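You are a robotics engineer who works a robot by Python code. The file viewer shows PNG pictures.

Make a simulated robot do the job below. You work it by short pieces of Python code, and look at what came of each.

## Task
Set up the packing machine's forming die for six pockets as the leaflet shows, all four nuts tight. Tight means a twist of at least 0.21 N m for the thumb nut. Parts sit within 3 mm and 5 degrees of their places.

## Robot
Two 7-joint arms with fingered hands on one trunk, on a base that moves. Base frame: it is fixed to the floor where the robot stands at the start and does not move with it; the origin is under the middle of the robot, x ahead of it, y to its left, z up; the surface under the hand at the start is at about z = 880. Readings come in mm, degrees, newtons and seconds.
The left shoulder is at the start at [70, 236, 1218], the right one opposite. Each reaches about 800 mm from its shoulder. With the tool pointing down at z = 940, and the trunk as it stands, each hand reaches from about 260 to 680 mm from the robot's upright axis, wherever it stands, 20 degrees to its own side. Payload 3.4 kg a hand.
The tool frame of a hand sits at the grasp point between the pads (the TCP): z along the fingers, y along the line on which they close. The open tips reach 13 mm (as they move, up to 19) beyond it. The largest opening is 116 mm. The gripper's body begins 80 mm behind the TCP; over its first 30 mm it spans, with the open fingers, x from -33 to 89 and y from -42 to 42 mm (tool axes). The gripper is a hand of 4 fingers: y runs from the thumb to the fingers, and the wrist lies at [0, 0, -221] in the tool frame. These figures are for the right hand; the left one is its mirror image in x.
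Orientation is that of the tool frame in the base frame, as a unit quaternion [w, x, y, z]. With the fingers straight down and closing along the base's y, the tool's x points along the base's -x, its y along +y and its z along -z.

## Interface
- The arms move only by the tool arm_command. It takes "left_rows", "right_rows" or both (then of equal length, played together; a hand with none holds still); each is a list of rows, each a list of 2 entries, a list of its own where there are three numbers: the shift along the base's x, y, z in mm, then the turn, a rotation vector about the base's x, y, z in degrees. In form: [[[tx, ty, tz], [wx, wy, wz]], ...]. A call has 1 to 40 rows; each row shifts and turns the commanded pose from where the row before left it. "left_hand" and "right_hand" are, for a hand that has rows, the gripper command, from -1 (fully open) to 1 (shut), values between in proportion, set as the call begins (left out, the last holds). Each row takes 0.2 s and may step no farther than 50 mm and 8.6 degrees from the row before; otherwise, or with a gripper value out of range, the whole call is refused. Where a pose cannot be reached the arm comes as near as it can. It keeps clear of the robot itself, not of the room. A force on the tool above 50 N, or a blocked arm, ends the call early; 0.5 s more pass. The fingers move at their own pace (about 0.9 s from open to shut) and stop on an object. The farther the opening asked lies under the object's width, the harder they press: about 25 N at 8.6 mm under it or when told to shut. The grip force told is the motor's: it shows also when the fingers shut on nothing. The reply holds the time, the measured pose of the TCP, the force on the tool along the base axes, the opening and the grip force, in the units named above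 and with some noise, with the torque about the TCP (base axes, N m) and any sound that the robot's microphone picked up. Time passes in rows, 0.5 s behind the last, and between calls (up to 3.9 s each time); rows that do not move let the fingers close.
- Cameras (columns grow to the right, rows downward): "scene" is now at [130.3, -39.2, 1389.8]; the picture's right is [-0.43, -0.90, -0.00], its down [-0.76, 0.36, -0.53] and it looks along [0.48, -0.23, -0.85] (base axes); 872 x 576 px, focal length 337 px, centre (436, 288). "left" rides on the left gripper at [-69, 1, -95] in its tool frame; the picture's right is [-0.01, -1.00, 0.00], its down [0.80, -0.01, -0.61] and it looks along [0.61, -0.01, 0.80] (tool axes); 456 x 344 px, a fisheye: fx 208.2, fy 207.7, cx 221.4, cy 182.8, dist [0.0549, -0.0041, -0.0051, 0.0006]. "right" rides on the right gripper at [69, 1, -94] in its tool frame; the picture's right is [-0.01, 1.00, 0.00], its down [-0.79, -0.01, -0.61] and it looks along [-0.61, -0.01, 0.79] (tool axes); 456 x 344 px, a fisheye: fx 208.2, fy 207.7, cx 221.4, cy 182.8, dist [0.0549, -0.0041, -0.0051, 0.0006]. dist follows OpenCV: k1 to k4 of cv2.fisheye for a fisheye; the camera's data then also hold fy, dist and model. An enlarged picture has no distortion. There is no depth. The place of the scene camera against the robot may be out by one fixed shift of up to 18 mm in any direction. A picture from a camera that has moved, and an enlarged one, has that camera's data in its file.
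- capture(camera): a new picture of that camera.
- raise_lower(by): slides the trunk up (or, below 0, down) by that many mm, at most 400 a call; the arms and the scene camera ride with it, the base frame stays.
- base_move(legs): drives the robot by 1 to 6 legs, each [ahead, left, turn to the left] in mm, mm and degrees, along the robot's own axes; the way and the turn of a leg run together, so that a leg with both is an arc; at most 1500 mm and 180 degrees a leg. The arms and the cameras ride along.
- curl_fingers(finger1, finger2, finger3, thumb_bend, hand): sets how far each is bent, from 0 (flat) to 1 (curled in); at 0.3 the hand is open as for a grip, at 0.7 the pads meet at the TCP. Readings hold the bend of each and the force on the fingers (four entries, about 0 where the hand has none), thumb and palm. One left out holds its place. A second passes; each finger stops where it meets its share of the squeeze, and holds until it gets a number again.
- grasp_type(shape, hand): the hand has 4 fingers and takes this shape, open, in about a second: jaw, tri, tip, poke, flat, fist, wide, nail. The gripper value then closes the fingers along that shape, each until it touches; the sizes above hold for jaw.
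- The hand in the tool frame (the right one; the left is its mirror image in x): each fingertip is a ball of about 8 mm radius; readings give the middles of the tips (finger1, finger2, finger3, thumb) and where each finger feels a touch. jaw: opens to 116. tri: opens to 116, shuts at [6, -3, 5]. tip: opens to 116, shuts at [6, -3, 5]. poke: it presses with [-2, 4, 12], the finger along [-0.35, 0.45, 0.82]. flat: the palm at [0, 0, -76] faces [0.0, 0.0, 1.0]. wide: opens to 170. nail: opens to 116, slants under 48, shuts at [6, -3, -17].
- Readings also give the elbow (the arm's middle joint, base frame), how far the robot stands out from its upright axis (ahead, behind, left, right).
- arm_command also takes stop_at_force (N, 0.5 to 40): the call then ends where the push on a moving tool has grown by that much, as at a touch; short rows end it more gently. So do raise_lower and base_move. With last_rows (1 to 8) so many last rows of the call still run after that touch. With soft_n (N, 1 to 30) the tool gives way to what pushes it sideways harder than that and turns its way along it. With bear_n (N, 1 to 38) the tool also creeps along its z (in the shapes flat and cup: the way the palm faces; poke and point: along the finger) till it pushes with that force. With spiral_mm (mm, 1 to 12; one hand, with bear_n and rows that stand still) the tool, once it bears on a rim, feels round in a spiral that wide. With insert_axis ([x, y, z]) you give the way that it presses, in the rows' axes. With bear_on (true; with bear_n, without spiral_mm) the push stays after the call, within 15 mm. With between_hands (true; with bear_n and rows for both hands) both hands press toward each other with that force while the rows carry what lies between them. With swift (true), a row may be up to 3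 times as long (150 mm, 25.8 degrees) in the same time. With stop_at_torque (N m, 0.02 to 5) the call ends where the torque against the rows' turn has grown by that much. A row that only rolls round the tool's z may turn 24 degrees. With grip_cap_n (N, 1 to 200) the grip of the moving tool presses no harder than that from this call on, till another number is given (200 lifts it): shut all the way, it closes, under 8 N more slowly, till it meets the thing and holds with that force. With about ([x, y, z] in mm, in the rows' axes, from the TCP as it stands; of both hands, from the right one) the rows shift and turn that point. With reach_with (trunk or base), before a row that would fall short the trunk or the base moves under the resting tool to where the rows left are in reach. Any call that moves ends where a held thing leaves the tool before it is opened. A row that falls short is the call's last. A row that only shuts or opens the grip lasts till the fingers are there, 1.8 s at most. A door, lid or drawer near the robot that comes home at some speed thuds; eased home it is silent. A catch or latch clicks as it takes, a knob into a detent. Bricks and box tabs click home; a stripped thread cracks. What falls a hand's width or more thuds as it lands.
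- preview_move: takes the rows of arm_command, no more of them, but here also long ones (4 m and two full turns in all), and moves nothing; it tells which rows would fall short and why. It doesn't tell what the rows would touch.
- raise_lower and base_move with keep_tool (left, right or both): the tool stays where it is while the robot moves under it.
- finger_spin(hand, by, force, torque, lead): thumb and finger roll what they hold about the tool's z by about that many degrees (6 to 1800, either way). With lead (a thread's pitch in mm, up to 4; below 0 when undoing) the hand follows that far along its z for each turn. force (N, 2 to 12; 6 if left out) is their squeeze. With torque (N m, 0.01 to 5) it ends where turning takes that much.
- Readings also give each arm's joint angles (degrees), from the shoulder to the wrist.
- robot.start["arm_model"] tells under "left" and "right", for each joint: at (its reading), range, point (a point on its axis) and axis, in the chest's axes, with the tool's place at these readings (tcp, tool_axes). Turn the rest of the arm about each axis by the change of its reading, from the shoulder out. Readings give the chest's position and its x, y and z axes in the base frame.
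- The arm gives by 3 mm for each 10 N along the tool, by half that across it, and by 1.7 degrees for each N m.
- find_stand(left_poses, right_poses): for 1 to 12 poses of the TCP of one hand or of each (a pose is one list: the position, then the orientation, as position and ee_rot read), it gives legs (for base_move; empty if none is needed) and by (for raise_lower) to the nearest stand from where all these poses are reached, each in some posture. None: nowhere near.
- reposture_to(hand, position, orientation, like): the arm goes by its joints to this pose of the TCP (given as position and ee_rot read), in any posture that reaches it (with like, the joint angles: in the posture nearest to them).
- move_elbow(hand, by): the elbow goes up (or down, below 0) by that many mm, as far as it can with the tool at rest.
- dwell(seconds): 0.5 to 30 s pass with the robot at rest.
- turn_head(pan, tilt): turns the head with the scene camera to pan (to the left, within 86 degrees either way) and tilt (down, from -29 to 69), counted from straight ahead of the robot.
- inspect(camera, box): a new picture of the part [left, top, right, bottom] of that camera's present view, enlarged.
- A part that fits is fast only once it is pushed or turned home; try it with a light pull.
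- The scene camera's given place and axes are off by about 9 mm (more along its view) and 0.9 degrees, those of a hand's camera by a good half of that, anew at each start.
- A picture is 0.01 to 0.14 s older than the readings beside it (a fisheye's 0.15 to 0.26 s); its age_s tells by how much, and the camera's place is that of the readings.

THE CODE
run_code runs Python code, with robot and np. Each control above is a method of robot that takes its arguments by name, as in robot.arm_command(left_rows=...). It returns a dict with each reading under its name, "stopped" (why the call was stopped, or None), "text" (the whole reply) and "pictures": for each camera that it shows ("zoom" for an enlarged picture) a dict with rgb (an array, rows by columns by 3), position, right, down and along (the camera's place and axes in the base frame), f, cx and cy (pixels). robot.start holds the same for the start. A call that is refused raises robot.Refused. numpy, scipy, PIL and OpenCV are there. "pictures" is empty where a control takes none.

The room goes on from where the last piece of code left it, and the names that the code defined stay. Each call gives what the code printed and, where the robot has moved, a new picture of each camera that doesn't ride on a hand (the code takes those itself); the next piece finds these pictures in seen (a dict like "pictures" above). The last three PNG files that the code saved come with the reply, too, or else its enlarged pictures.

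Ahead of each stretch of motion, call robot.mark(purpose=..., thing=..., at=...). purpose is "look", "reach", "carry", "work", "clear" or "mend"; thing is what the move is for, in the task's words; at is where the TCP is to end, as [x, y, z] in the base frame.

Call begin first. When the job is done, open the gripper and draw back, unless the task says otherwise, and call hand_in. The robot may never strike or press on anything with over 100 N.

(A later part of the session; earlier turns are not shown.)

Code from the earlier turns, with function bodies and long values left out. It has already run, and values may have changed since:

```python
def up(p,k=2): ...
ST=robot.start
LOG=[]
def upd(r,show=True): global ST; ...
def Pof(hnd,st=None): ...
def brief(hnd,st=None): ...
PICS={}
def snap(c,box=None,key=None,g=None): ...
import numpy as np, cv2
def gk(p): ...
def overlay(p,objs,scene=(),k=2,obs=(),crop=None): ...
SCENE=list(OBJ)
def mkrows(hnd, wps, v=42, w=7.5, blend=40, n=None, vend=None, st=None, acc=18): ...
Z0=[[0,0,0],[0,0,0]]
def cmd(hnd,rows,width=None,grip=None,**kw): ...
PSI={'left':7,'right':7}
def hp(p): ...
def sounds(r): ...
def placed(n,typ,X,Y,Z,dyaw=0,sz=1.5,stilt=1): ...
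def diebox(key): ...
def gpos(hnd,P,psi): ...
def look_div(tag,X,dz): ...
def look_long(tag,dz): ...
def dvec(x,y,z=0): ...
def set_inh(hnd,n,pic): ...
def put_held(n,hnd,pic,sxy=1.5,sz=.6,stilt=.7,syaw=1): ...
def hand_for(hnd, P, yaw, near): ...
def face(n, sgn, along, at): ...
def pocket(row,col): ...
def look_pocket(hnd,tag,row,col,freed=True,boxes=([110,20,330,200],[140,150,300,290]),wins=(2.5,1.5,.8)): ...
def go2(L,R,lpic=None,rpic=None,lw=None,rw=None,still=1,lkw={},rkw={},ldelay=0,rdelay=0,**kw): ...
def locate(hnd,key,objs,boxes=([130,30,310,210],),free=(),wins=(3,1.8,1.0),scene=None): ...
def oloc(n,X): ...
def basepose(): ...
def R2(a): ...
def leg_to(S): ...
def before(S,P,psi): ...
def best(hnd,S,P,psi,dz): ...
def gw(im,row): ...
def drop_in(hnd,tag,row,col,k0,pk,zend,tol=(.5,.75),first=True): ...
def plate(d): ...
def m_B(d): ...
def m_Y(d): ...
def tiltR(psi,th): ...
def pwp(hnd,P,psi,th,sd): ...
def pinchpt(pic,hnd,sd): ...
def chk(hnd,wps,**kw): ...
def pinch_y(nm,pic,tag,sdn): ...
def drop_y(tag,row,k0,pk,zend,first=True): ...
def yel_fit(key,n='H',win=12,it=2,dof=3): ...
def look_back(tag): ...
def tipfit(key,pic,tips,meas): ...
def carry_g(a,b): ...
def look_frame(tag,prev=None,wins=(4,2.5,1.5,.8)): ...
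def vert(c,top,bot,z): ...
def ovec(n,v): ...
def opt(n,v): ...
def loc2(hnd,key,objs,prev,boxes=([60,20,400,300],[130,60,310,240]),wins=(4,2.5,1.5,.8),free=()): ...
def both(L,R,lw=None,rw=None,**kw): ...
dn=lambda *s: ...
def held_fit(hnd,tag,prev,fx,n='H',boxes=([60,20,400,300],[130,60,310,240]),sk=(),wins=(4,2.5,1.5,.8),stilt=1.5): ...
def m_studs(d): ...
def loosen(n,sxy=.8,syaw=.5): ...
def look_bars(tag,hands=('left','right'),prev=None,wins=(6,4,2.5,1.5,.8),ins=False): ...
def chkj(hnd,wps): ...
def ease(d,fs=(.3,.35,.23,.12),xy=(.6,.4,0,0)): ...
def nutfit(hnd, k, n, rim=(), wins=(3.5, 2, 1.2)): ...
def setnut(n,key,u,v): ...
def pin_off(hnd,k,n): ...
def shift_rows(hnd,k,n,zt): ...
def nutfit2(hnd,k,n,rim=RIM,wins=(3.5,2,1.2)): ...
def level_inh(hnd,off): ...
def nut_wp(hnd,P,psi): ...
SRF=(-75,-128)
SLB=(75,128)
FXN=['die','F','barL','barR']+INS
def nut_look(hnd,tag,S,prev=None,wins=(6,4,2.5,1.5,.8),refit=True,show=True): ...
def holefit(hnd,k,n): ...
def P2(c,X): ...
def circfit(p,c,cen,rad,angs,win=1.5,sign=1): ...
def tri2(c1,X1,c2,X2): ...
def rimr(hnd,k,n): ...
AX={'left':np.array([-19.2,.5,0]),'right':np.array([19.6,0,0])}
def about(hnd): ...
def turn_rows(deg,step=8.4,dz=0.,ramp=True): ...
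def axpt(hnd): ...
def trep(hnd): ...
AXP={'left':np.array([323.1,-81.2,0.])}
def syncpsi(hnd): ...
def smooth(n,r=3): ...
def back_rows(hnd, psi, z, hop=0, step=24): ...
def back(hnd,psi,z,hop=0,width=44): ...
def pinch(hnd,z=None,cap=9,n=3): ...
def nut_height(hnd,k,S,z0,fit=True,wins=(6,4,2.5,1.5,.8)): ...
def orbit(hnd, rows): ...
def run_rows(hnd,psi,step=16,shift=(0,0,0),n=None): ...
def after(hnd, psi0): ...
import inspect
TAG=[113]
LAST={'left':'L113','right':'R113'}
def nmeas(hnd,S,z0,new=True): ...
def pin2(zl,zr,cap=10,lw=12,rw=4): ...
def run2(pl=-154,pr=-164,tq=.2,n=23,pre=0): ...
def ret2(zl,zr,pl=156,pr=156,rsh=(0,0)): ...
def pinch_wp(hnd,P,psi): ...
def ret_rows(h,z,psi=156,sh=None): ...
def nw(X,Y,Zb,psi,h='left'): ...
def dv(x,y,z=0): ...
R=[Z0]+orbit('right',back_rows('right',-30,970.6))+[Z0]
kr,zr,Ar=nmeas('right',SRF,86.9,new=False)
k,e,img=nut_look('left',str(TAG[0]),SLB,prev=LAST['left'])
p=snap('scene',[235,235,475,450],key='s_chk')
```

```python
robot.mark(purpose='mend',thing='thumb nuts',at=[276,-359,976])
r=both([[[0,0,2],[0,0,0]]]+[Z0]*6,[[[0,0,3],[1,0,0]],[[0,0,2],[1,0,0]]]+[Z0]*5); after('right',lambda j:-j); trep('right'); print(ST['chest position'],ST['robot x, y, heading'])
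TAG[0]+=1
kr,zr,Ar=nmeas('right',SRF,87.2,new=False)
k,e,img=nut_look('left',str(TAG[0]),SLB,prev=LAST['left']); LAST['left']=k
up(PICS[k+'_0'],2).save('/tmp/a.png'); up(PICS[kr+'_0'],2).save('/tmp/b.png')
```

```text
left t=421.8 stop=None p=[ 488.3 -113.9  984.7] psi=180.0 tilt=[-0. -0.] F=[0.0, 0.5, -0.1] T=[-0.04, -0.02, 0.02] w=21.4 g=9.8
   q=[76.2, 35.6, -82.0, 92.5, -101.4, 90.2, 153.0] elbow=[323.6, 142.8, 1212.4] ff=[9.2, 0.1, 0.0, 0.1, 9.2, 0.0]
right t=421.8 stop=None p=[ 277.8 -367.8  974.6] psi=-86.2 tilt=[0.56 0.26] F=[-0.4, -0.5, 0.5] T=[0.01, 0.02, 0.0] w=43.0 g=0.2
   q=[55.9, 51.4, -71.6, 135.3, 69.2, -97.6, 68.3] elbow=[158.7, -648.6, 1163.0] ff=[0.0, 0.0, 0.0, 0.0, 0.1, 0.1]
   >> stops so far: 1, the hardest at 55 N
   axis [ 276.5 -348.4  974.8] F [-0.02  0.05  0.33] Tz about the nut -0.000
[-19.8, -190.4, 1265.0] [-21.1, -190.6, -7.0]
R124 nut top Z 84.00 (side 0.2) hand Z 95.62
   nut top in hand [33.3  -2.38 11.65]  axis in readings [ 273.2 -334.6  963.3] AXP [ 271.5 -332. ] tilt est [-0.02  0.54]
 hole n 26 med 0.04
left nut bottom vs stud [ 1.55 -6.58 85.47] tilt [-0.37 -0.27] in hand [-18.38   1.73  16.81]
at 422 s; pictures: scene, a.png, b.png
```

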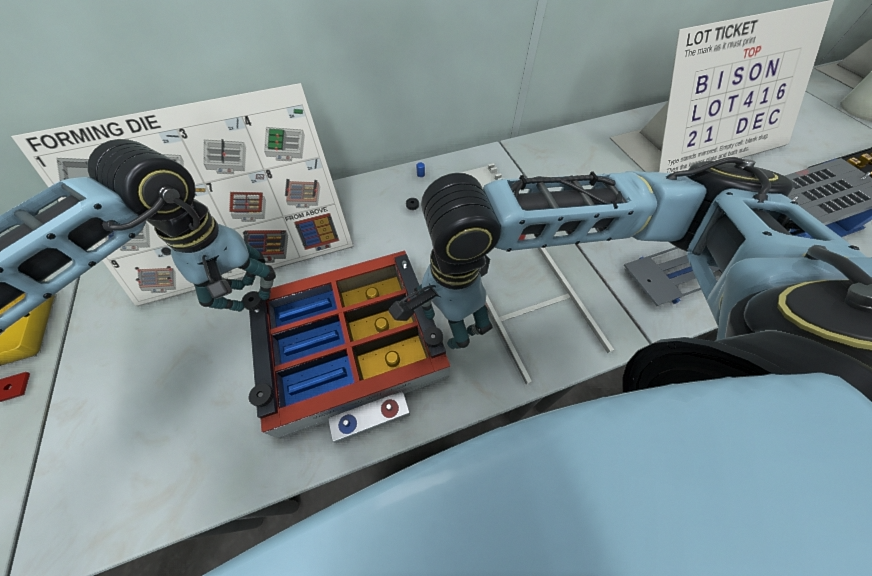

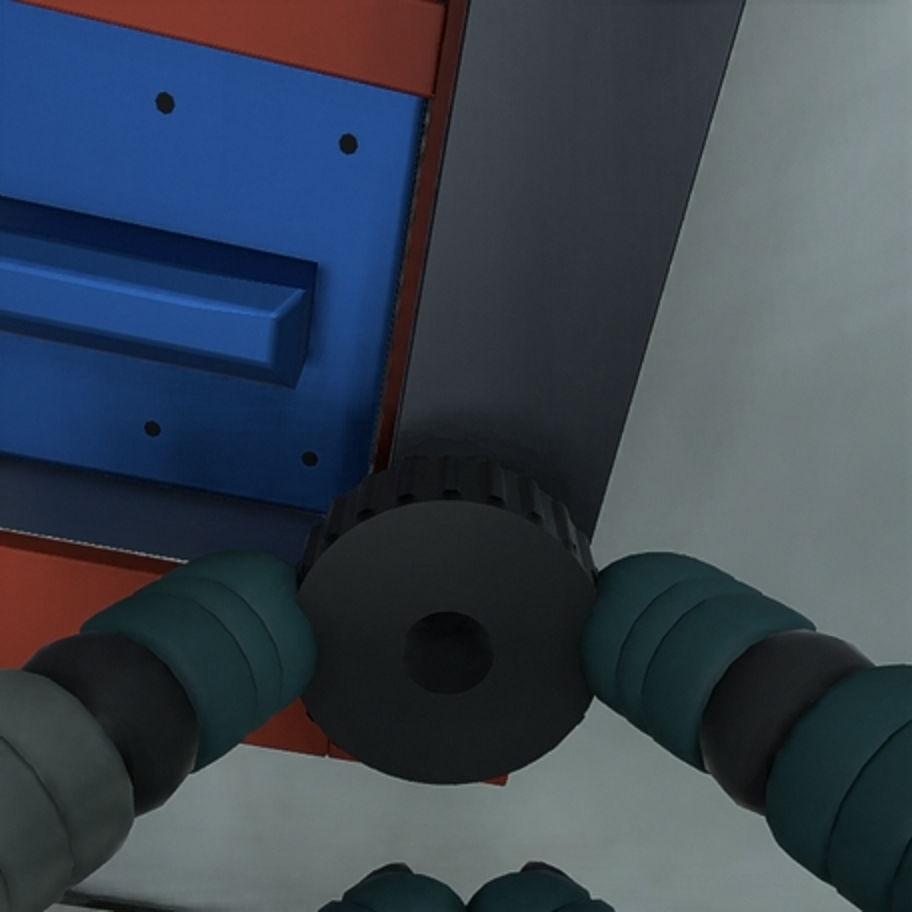

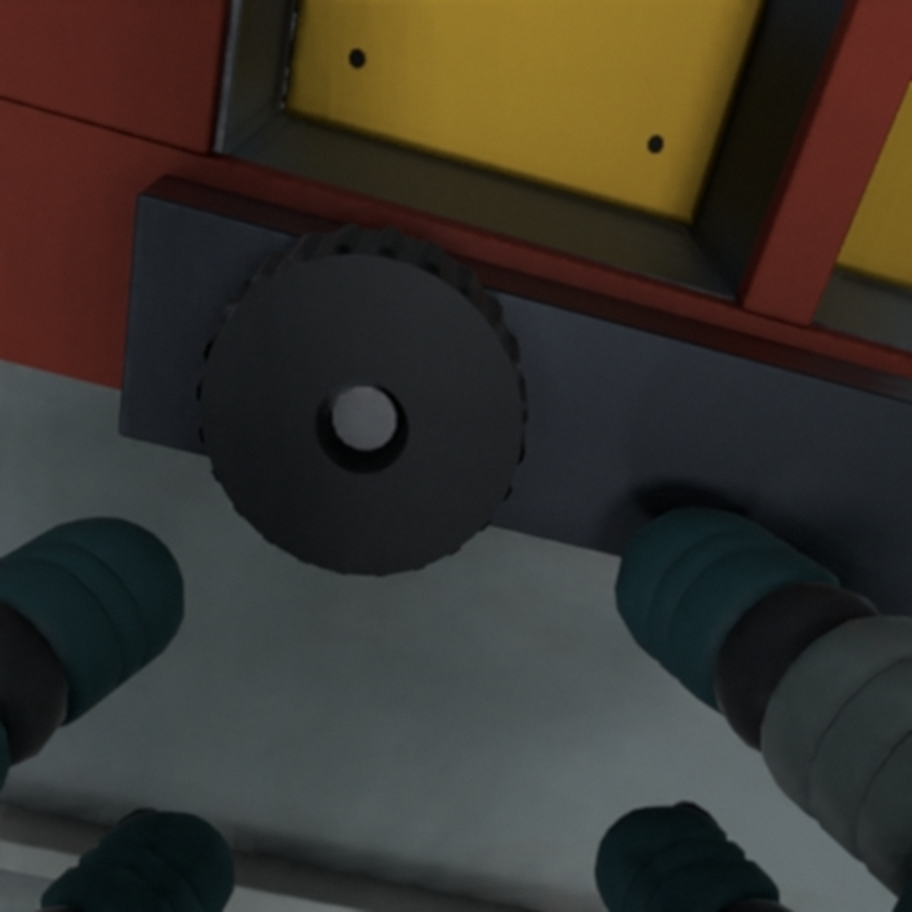

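```python
r=upd(robot.dwell(seconds=2)); brief('left'); brief('right'); print(ST['chest position'],ST['robot x, y, heading'])
TAG[0]+=1
kr,zr,Ar=nmeas('right',SRF,87.2,new=False)
k,e,img=nut_look('left',str(TAG[0]),SLB,prev=LAST['left']); LAST['left']=k
img.save('/tmp/a.png'); overlay(PICS[kr+'_2'],FXN+['Nr'],SCENE+['Nr']).save('/tmp/b.png')
```

```text
left t=423.8 stop=None p=[ 488.3 -113.9  984.7] psi=180.0 tilt=[-0. -0.] F=[0.1, -0.4, -0.3] T=[0.0, -0.02, -0.05] w=21.4 g=9.9
   q=[76.2, 35.6, -82.0, 92.5, -101.4, 90.2, 153.0] elbow=[322.4, 143.8, 1209.0] ff=[9.2, 0.0, 0.0, 0.1, 9.1, 0.0]
right t=423.8 stop=None p=[ 277.8 -367.7  974.6] psi=-86.2 tilt=[0.56 0.26] F=[0.6, -0.7, 0.5] T=[0.04, 0.0, 0.0] w=43.0 g=0.1
   q=[55.9, 51.4, -71.6, 135.3, 69.2, -97.6, 68.3] elbow=[158.7, -648.6, 1163.0] ff=[0.0, 0.1, 0.0, 0.1, 0.0, 0.0]
[-19.8, -190.3, 1265.0] [-21.1, -190.6, -7.0]
R125 nut top Z 88.20 (side -0.0) hand Z 95.07
   nut top in hand [35.4  -1.8   7.32]  axis in readings [ 273.6 -332.4  967.6] AXP [ 271.5 -332. ] tilt est [0.68 0.43]
 hole n 26 med 0.07
left nut bottom vs stud [ 1.64 -4.8  87.24] tilt [-0.22 -0.01] in hand [-18.31   1.8   16.81]
at 424 s; pictures: scene, a.png, b.png
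```

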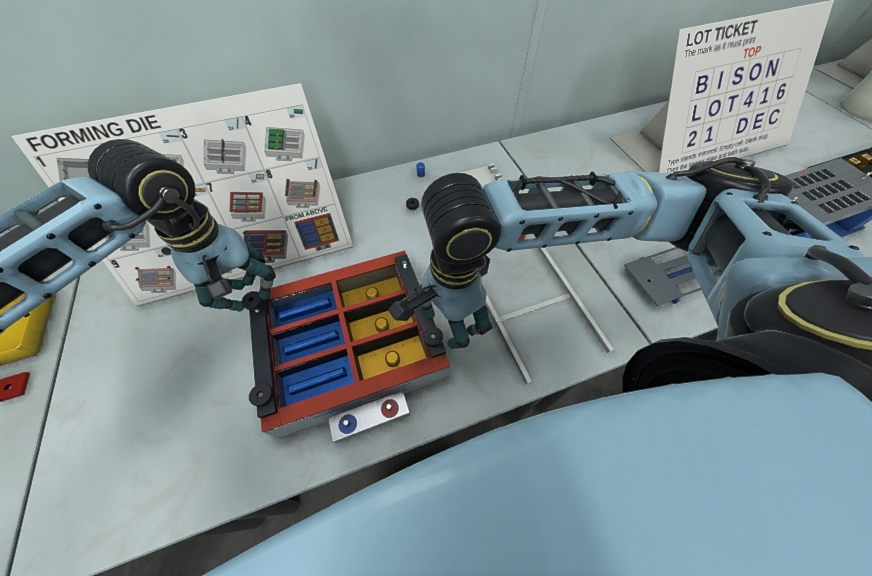

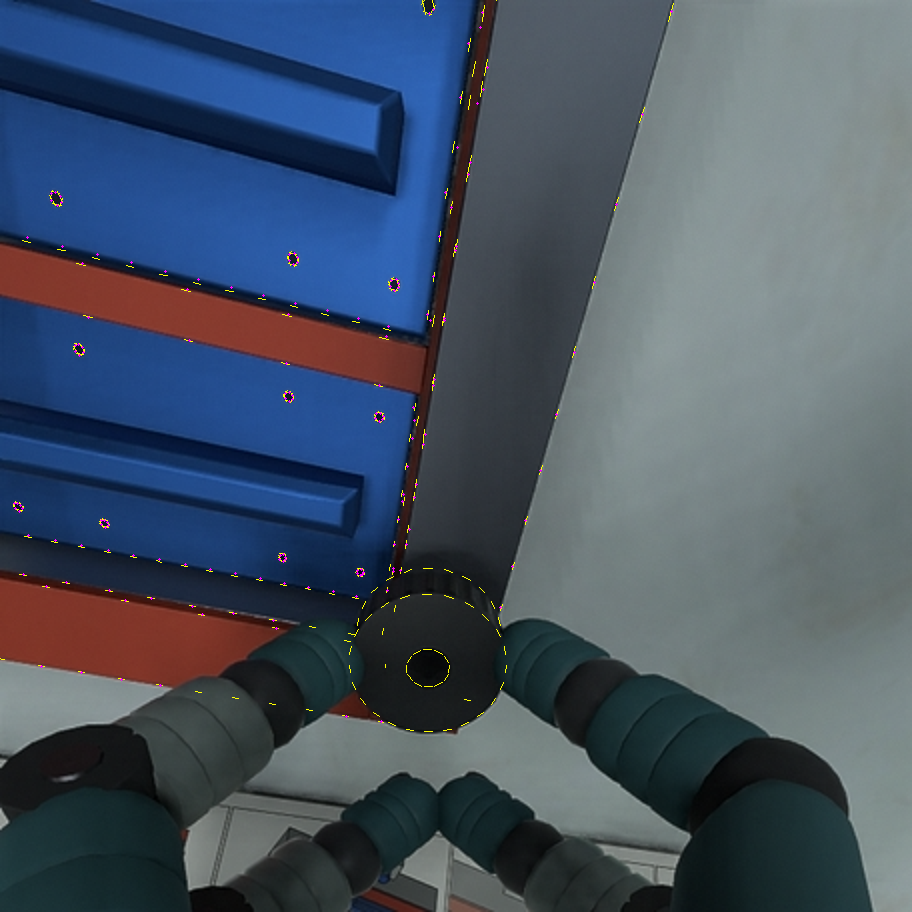

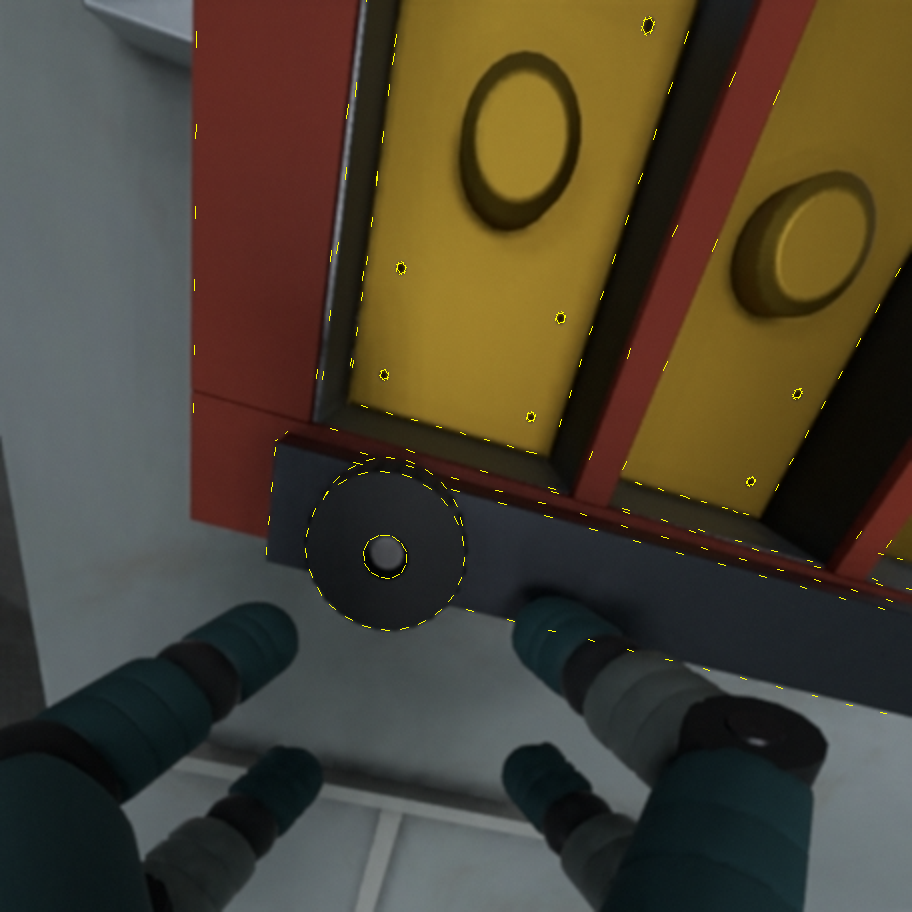

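```python
AXP['right']=np.array([271.9,-332.3,0])
robot.mark(purpose='reach',thing='thumb nut',at=[288,-342,971])
h='right'; A=axpt(h); ee=AXP[h]-A; ee[2]=0; print(ee)
deg=-30-syncpsi(h); w=smooth(6)
rows=[[(ee*.4).tolist(),[0,0,0]],[(ee*.45).tolist(),[0,0,0]]]+[[(ee*(.15 if i==0 else 0)).tolist(),[-.5*w[i],-.25*w[i],deg*w[i]]] for i in range(6)]
R=orbit(h,rows)+[Z0]*2
d=dv(-e[0],-e[1]*.9,-1.2)
L=[[(d*.5).tolist(),[0,0,0]]]*2
r=both(L,R,swift=True); after('right',lambda j:-j); trep('right')
TAG[0]+=1
kr,zr,Ar=nmeas('right',SRF,87.2,new=False)
k,e,img=nut_look('left',str(TAG[0]),SLB,prev=LAST['left']); LAST['left']=k
img.save('/tmp/a.png'); up(PICS[kr+'_0'],2).save('/tmp/b.png')
```

```text
[-4.61 16.04  0.  ]
left t=426.5 stop=None p=[ 486.8 -110.5  982.8] psi=180.0 tilt=[-0. -0.] F=[0.8, 0.7, -0.5] T=[0.0, 0.03, -0.03] w=21.4 g=10.0
   q=[75.9, 36.5, -82.1, 93.3, -101.5, 89.9, 152.9] elbow=[319.4, 149.3, 1212.3] ff=[9.0, 0.1, 0.0, 0.1, 9.0, 0.0]
right t=426.5 stop=None p=[ 288.2 -341.7  974.1] psi=-30.1 tilt=[-0.25 -0.05] F=[-0.1, -0.8, 0.2] T=[-0.01, -0.04, 0.02] w=43.0 g=0.1
   q=[62.4, 45.0, -78.0, 131.3, 70.0, -96.6, 16.3] elbow=[186.1, -628.4, 1170.6] ff=[0.0, 0.1, 0.0, 0.0, 0.1, 0.1]
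   >> stops so far: 1, the hardest at 55 N
   axis [ 271.4 -332.   974. ] F [ 0.11 -0.09 -0.22] Tz about the nut 0.020
R126 nut top Z 88.00 (side -0.2) hand Z 95.58
   nut top in hand [19.08  0.24  7.64]  axis in readings [ 271.8 -332.   966.4] AXP [ 271.9 -332.3] tilt est [-0.16  0.28]
 hole n 26 med 0.04
left nut bottom vs stud [-0.92 -0.71 85.98] tilt [-0.28  0.06] in hand [-18.67   1.8   16.81]
at 426 s; pictures: scene, a.png, b.png
```

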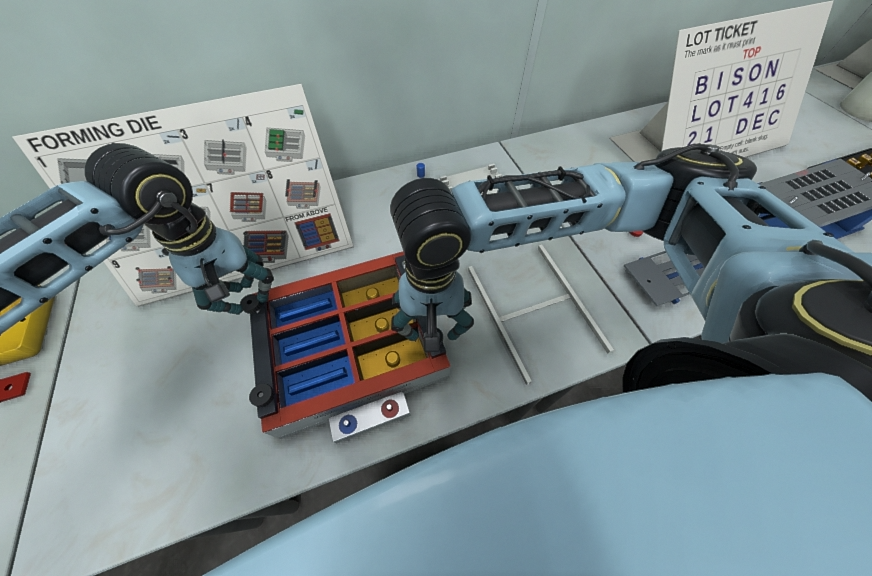

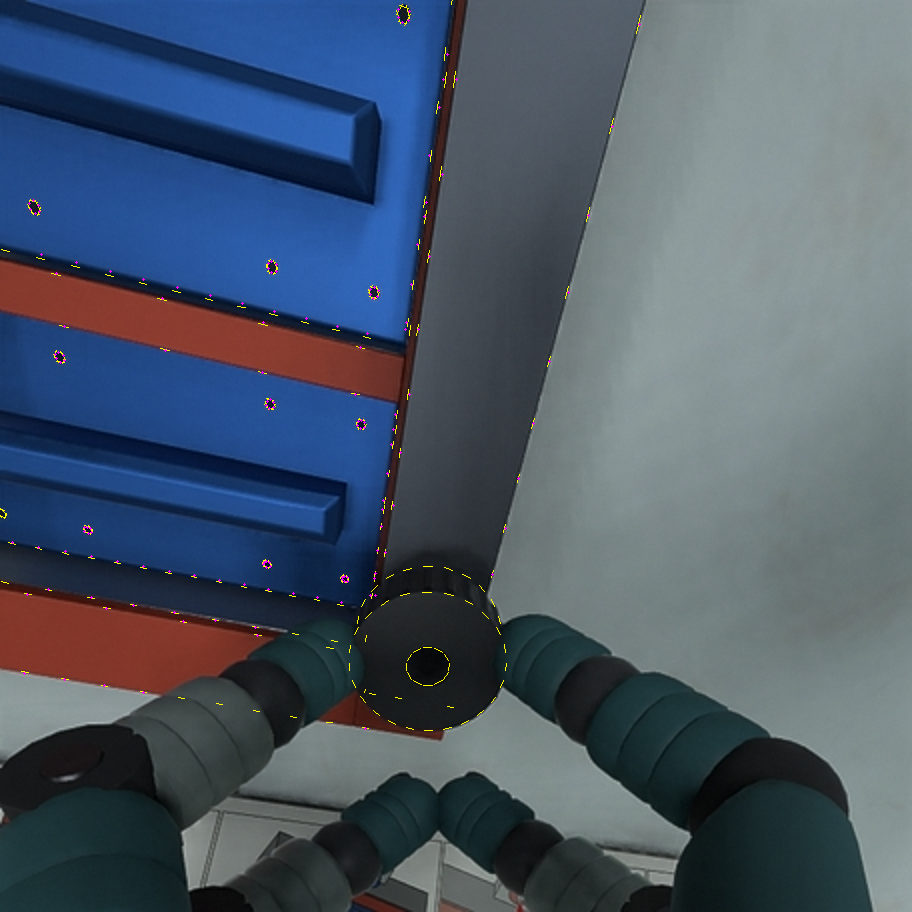

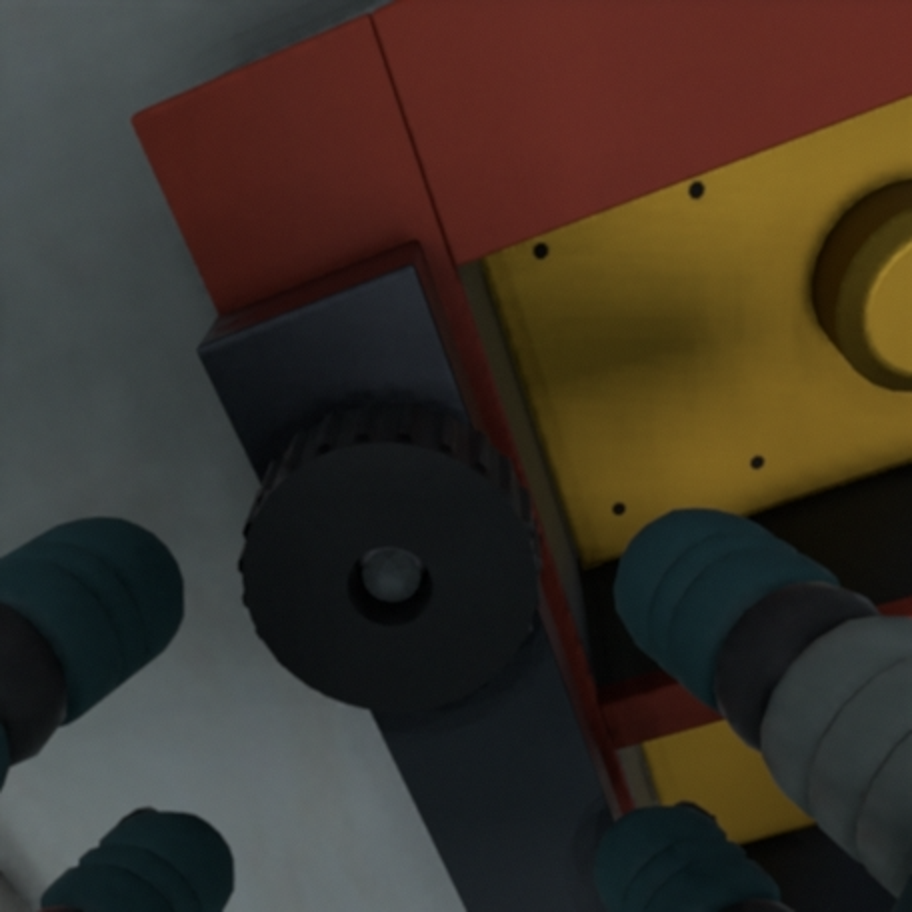

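```python
robot.mark(purpose='work',thing='thumb nut (tighten)',at=[288,-342,971])
r=cmd('right',dn(2,1.3)+[Z0]*4,width=0,grip_cap_n=21); trep('right')
if ST['right_gripper_force']<15: r=cmd('right',[Z0]*2); trep('right')
r=cmd('right',turn_rows(-45,step=3)+[Z0]*3,about=about('right'),stop_at_torque=.4)
after('right',lambda j:-j); trep('right'); print(ST['right_fingertips'],ST['right_touch'])
TAG[0]+=1
kr,zr,Ar=nmeas('right',SRF,87.2,new=False); up(PICS[kr+'_0'],2).save('/tmp/b.png')
```

```text
right t=428.3 stop=None p=[ 288.4 -341.6  972.1] psi=-30.1 tilt=[-0.25 -0.05] F=[0.6, -0.5, -0.2] T=[0.02, 0.0, 0.02] w=16.4 g=10.5
   q=[62.1, 45.0, -78.3, 131.1, 69.6, -96.4, 16.2] elbow=[184.3, -625.4, 1173.2] ff=[0.6, 0.1, 0.0, 0.1, 1.2, 0.1]
   >> stops so far: 1, the hardest at 55 N
   axis [ 271.6 -331.9  972. ] F [-0.23 -0.41  0.53] Tz about the nut 0.011
right t=429.3 stop=None p=[ 287.5 -341.1  970.9] psi=-30.4 tilt=[-0.14 -0.08] F=[-0.2, -1.1, 0.3] T=[-0.01, -0.07, -0.13] w=17.5 g=21.1
   q=[62.0, 45.0, -78.4, 131.2, 69.4, -96.3, 16.5] elbow=[184.3, -625.4, 1173.2] ff=[18.4, 0.0, 0.0, 0.0, 19.8, 0.1]
   >> stops so far: 1, the hardest at 55 N
   axis [ 270.8 -331.3  970.9] F [-0.53 -1.07  0.04] Tz about the nut -0.153
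right t=433.3 stop=stopped in row 13 (right hand): the torque grew by the amount asked; the commanded pose is now the measured one p=[ 279.9 -348.3  972.1] psi=-62.9 tilt=[-0.35  0.08] F=[1.2, 1.3, 0.9] T=[0.02, -0.01, 0.3] w=17.5 g=21.0
   q=[57.9, 46.5, -74.9, 133.4, 67.9, -98.4, 48.4] elbow=[176.7, -630.4, 1163.5] ff=[22.8, 0.0, 0.1, 0.0, 21.4, 0.0]
   >> stops so far: 1, the hardest at 55 N
   axis [ 271.1 -331.   972. ] F [1.2 1.3 0.9] Tz about the nut 0.332
[[19.2, 19.2, 4.1], [-19.6, 5.1, 3.3], [-18.2, -4.9, 3.6], [16.5, -19.2, 4.1]] [[18.8, 14.0, 3.4], None, None, [17.9, -14.0, 4.5]]
R127 nut top Z 87.70 (side -0.0) hand Z 91.87
   nut top in hand [17.79  1.28  4.14]  axis in readings [ 272.9 -331.9  967.9] AXP [ 271.9 -332.3] tilt est [-0.22  0.24]
at 433 s; pictures: scene, b.png
```

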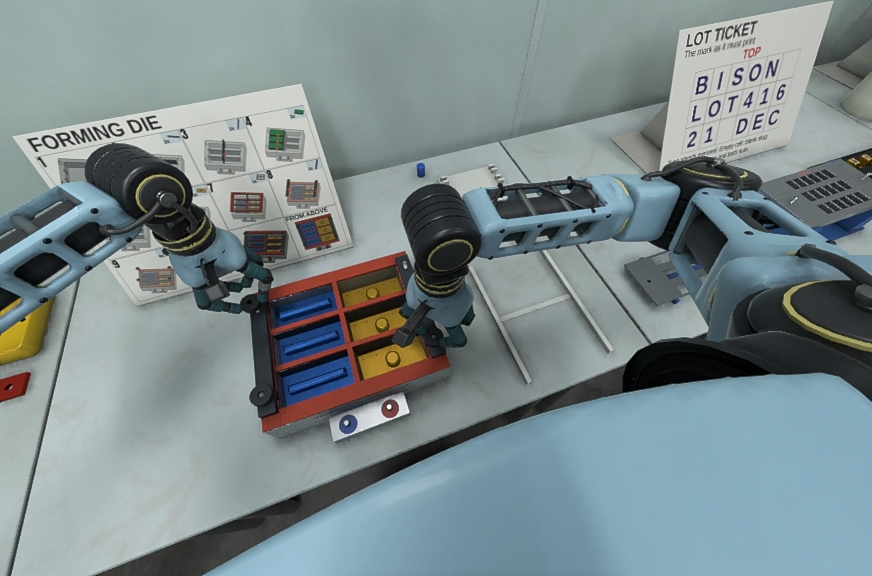

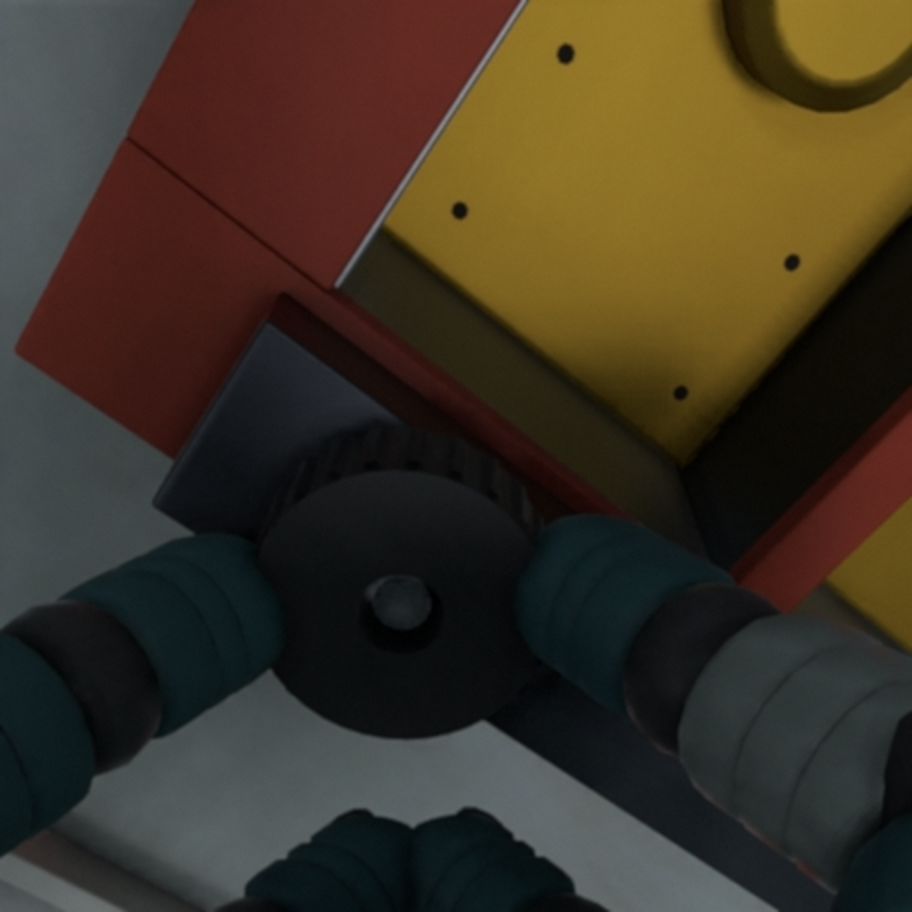

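```python
P0=Pof('right'); 
robot.mark(purpose='clear',thing='thumb nut',at=[471,-563,1005])
wps=[(P0[0]+1,P0[1]-1,P0[2]+30,-60,0,0),(400,-480,1012,70,0,0),(471,-563,1005,136,0,0)]
R=[Z0]*2+mkrows('right',wps,v=35,w=12,blend=25,acc=12)+[Z0]*2
print(len(R),robot.preview_move(right_rows=R)['text'][:200])
d=dv(-e[0]*.8,-e[1]*.8,-.6)
L=[Z0]*(len(R)-4)+[[(d*.5).tolist(),[0,0,0]]]*2+[Z0]*2
r=both(L,R,rw=42,swift=True); PSI['right']=136; syncpsi('right')
TAG[0]+=1
k,e,img=nut_look('left',str(TAG[0]),SLB,prev=LAST['left']); LAST['left']=k
p=snap('scene',[235,275,295,335],key='s_chk'); up(p,1).save('/tmp/a.png')
```

```text
24 right hand would fall short: row 19, 20, 21, 22, 23, 24 (row 19: joint 7 at its end (1 is at the shoulder); short by 12.0 mm and 7.0 degrees; another posture of the arm reaches the last pose; with rea
left t=439.3 stop=None p=[ 487.2 -109.9  983.8] psi=179.9 tilt=[-0. -0.] F=[0.1, -1.0, -0.5] T=[0.01, -0.02, -0.01] w=21.4 g=10.3
   q=[75.7, 36.8, -82.1, 93.5, -101.7, 89.7, 152.8] elbow=[319.1, 149.7, 1212.0] ff=[9.3, 0.0, 0.0, 0.1, 9.3, 0.0]
right t=439.3 stop=None p=[ 447.3 -536.1 1008.3] psi=112.4 tilt=[-0. -0.] F=[0.6, 1.1, -0.8] T=[0.04, 0.03, -0.03] w=42.0 g=0.0
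   q=[86.1, 55.6, -91.2, 92.6, 87.5, -85.6, -172.3] elbow=[169.0, -663.2, 1254.5] ff=[0.1, 0.1, 0.0, 0.1, 0.1, 0.1]
   >> right hand out of reach, approached as far as the arm can: row 19 (row 19: joint 7 at its end (1 is at the shoulder); short by 11.0 mm and 7.0 degrees)
   >> stops so far: 1, the hardest at 55 N
 hole n 26 med 0.03
left nut bottom vs stud [-1.17 -0.55 86.11] tilt [-0.27  0.05] in hand [-18.77   1.37  16.81]
at 439 s; pictures: scene, a.png
```

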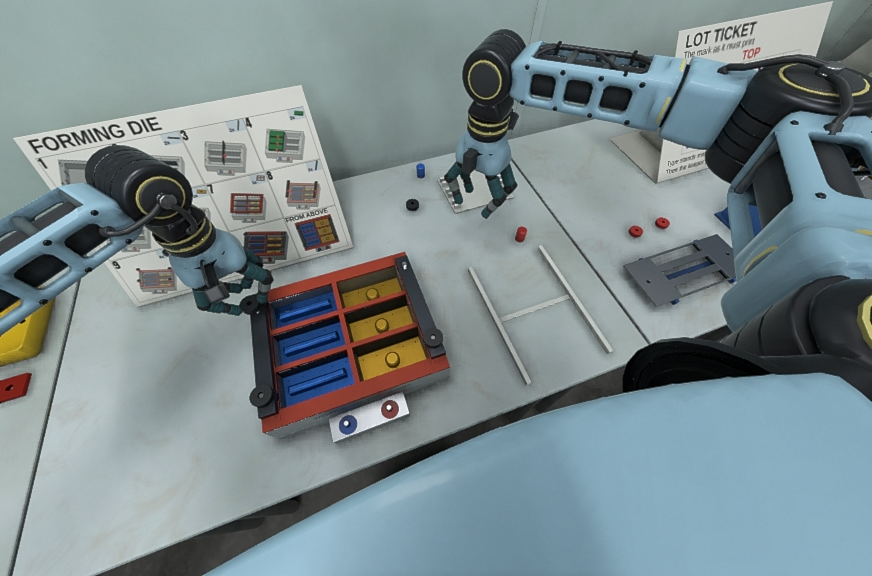

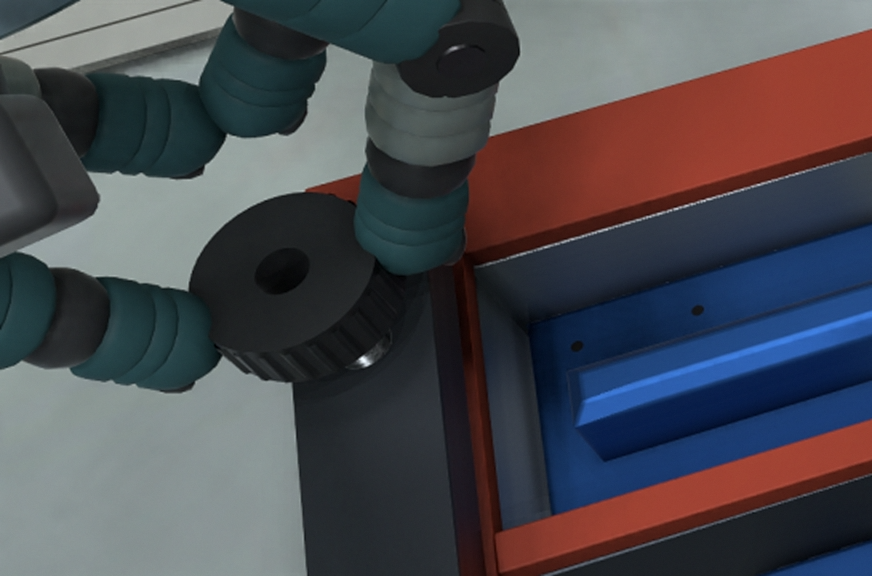

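```python
PSI['right']=112.4; syncpsi('right')
robot.mark(purpose='carry',thing='third thumb nut',at=[488,-110,977])
d=dv(-e[0]*.9,-e[1]*.9,-1.0)
r=cmd('left',[[(d*.6).tolist(),[0,0,0]],[(d*.4).tolist(),[0,0,0]],Z0,Z0])
TAG[0]+=1
k,e,img=nut_look('left',str(TAG[0]),SLB,prev=LAST['left']); LAST['left']=k
```

```text
left t=440.1 stop=None p=[ 488.5 -108.4  983.2] psi=180.0 tilt=[-0. -0.] F=[-0.3, 1.0, -0.2] T=[0.0, -0.02, 0.0] w=21.4 g=9.9
   q=[75.6, 36.8, -82.2, 93.2, -101.7, 89.6, 152.6] elbow=[319.1, 149.7, 1212.0] ff=[9.3, 0.0, 0.0, 0.0, 9.3, 0.0]
   >> stops so far: 1, the hardest at 55 N
 hole n 26 med 0.04
left nut bottom vs stud [-0.41  1.49 85.56] tilt [-0.22  0.04] in hand [-18.76   1.38  16.81]
at 440 s; pictures: scene, 1193_zoom.png, 1194_zoom.png, 1195_zoom.png
```

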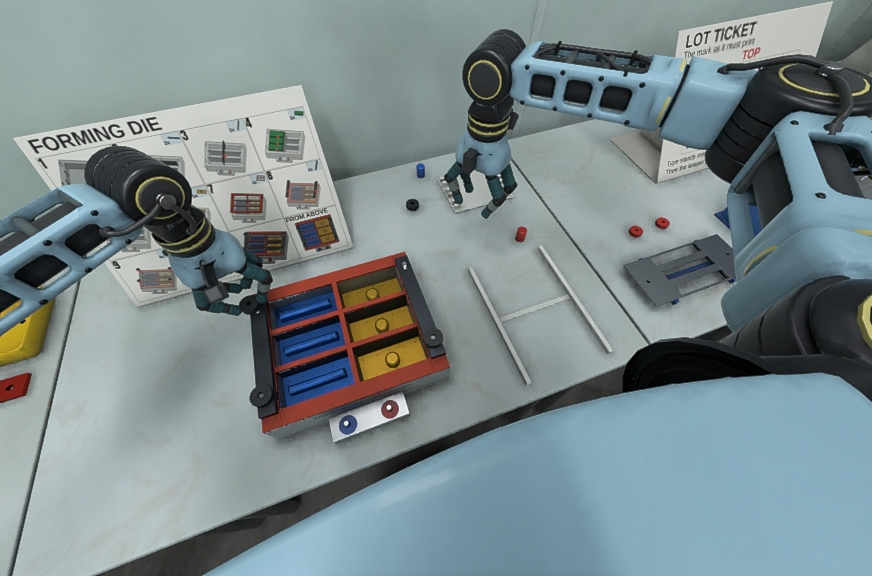

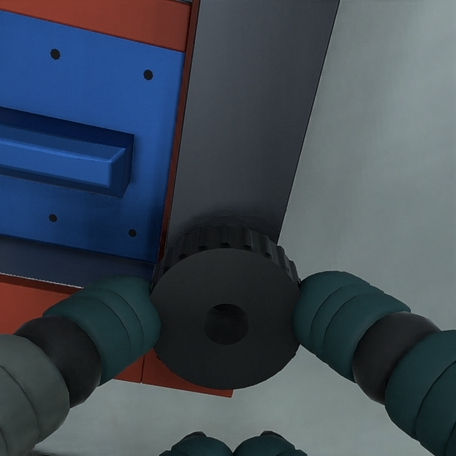

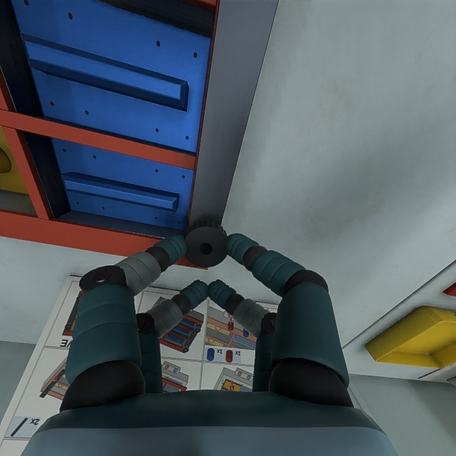

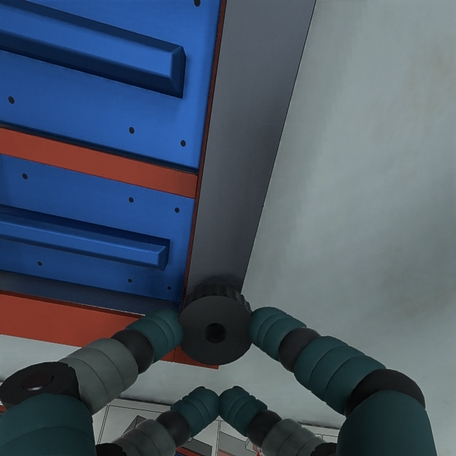

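```python
print(ST['chest position'],LOG[-2]['chest position'])
r=upd(robot.dwell(seconds=1)); brief('left'); print(ST['chest position'],ST['robot x, y, heading'])
TAG[0]+=1
k,e,img=nut_look('left',str(TAG[0]),SLB,prev=LAST['left']); LAST['left']=k; img.save('/tmp/a.png')
```

```text
[-18.9, -190.2, 1267.3] [-18.9, -190.3, 1267.3]
left t=441.1 stop=None p=[ 488.5 -108.5  983.2] psi=180.0 tilt=[-0. -0.] F=[-0.6, 0.2, -0.4] T=[0.02, 0.02, 0.02] w=21.4 g=9.9
   q=[75.6, 36.8, -82.2, 93.2, -101.7, 89.6, 152.6] elbow=[319.1, 149.7, 1212.0] ff=[9.4, 0.1, 0.0, 0.0, 9.3, 0.0]
[-18.9, -190.3, 1267.3] [-21.1, -190.6, -7.0]
 hole n 26 med 0.05
left nut bottom vs stud [-0.36  1.43 85.46] tilt [-0.23  0.04] in hand [-18.77   1.39  16.81]
at 441 s; pictures: scene, a.png
```

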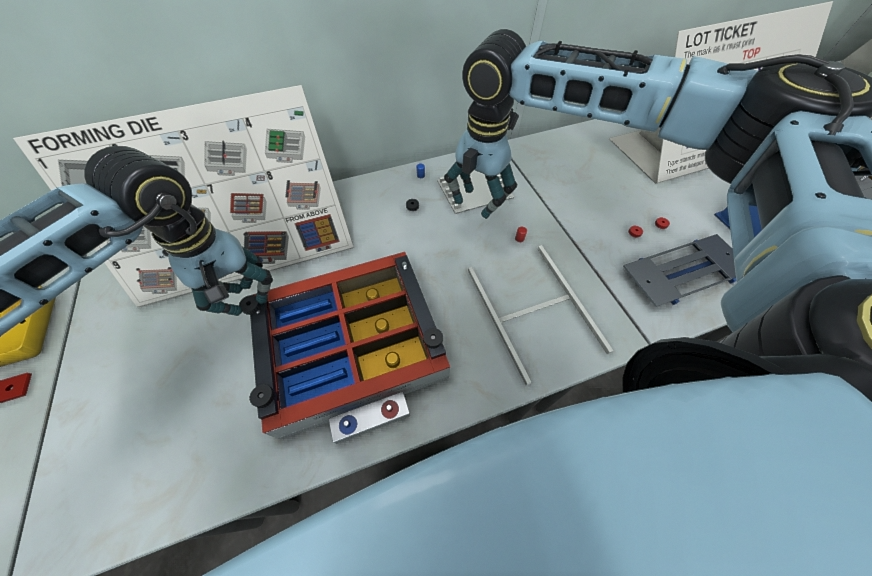

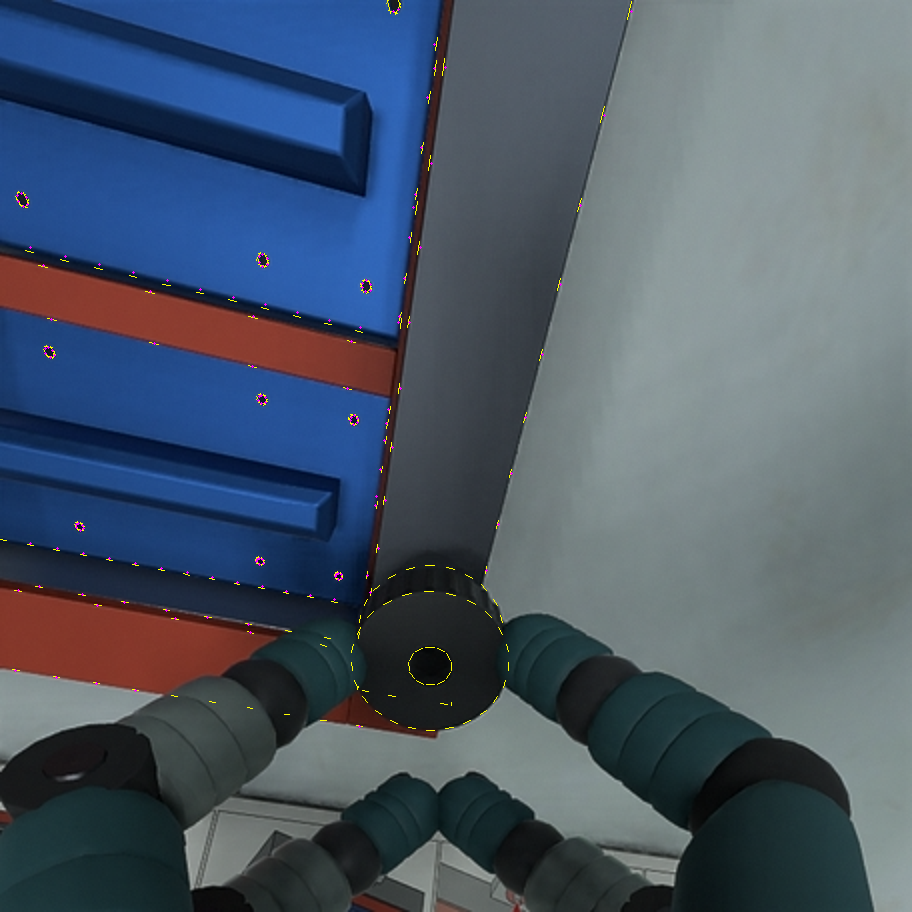

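```python
d=dv(-e[0]*.8,-e[1]*.7,-.6)
r=cmd('left',[[(d*.6).tolist(),[0,0,0]],[(d*.4).tolist(),[0,0,0]],Z0,Z0])
TAG[0]+=1
k,e,img=nut_look('left',str(TAG[0]),SLB,prev=LAST['left']); LAST['left']=k
if np.hypot(*e[:2])<.75:
    r=cmd('left',dn(*[.8]*9)+[Z0]*2,stop_at_force=2.8)
    TAG[0]+=1
    k,e,img=nut_look('left',str(TAG[0]),SLB,prev=LAST['left'],refit=False); LAST['left']=k
up(PICS[k+'_0'],2).save('/tmp/a.png')
```

```text
left t=442.0 stop=None p=[ 488.9 -109.8  982.1] psi=180.0 tilt=[-0. -0.] F=[0.6, -0.5, 0.0] T=[-0.01, 0.02, 0.0] w=21.4 g=10.1
   q=[75.6, 36.6, -82.2, 93.1, -101.8, 89.6, 152.7] elbow=[322.1, 150.2, 1210.2] ff=[9.3, 0.1, 0.0, 0.1, 9.3, 0.1]
   >> stops so far: 1, the hardest at 55 N
 hole n 26 med 0.04
left nut bottom vs stud [-0.38  0.48 84.81] tilt [-0.22  0.07] in hand [-18.76   1.37  16.81]
left t=444.4 stop=None p=[ 487.7 -111.5  975.8] psi=179.9 tilt=[-0. -0.] F=[-1.8, 0.6, 1.3] T=[0.01, 0.03, -0.04] w=21.9 g=10.1
   q=[75.0, 36.3, -82.5, 92.6, -102.3, 88.9, 152.5] elbow=[317.4, 148.9, 1210.6] ff=[8.8, 0.0, 0.0, 0.0, 9.1, 0.1]
   >> stops so far: 1, the hardest at 55 N
left nut bottom vs stud [-0.22  0.03 78.55] tilt [-0.14  0.07] in hand [-18.76   1.37  16.81]
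at 444 s; pictures: scene, a.png
```

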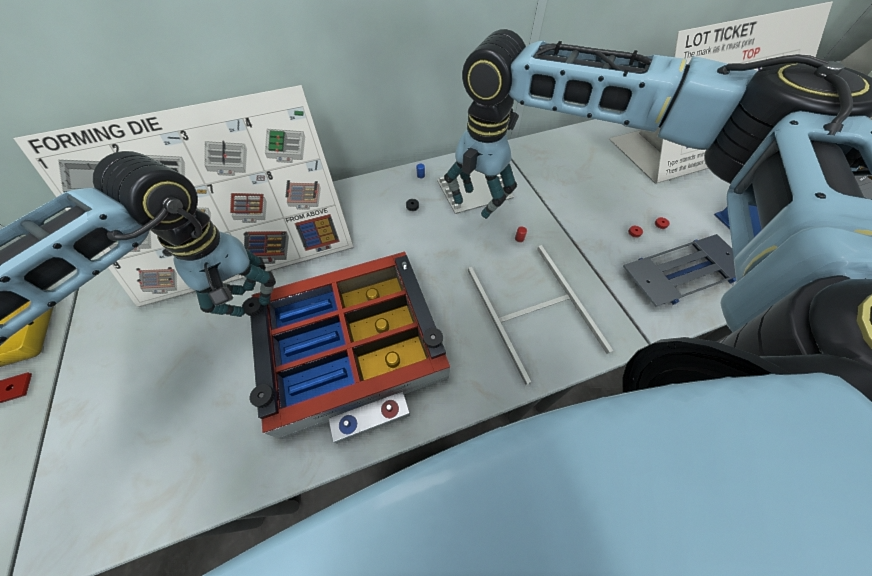

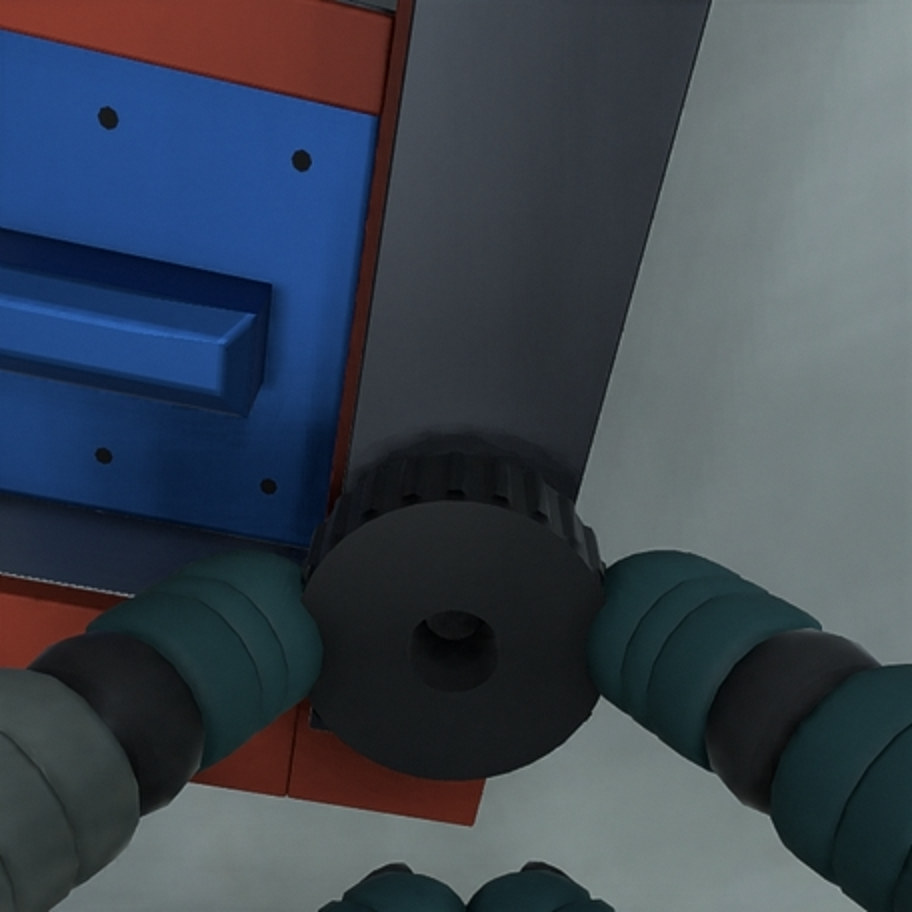

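```python
robot.mark(purpose='work',thing='third thumb nut',at=[488,-111,975])
AX['left']=np.array([-18.8,.5,0]); AXP['left']=axpt('left')*[1,1,0]; print(AXP['left']); PSI['left']=180
rows=turn_rows(-304,step=8.4); print(len(rows))
r=cmd('left',rows+[Z0]*(40-len(rows)),about=about('left'),bear_n=2.5,stop_at_torque=.16)
after('left',lambda j:j+27); trep('left'); print(PSI)
kl,zl,Al=nmeas('left',SLB,91.2); up(PICS[kl+'_0'],2).save('/tmp/a.png')
```

```text
[ 468.9  -111.96    0.  ]
38
left t=452.7 stop=None p=[479.1 -95.4 973.7] psi=-124.1 tilt=[0.26 0.01] F=[0.7, 0.1, 1.2] T=[-0.03, 0.01, 0.04] w=22.1 g=10.4
   q=[81.9, 40.1, -92.0, 96.4, -97.3, 83.6, -150.4] elbow=[316.7, 164.3, 1236.0] ff=[9.4, 0.0, 0.0, 0.0, 8.3, 0.0]
   >> stops so far: 1, the hardest at 55 N
   axis [ 469.  -111.3  973.6] F [ 1.91 -1.23  1.76] Tz about the nut -0.003
{'left': np.float64(-124.05054015942474), 'right': np.float64(112.42914408276913)}
L133 nut top Z 91.30 (side -0.2) hand Z 94.54
   nut top in hand [-18.98   1.45   3.24]  axis in readings [ 469.7 -111.9  970.4] AXP [ 468.9  -111.96] tilt est [-0.06 -0.1 ]
at 453 s; pictures: scene, a.png
```

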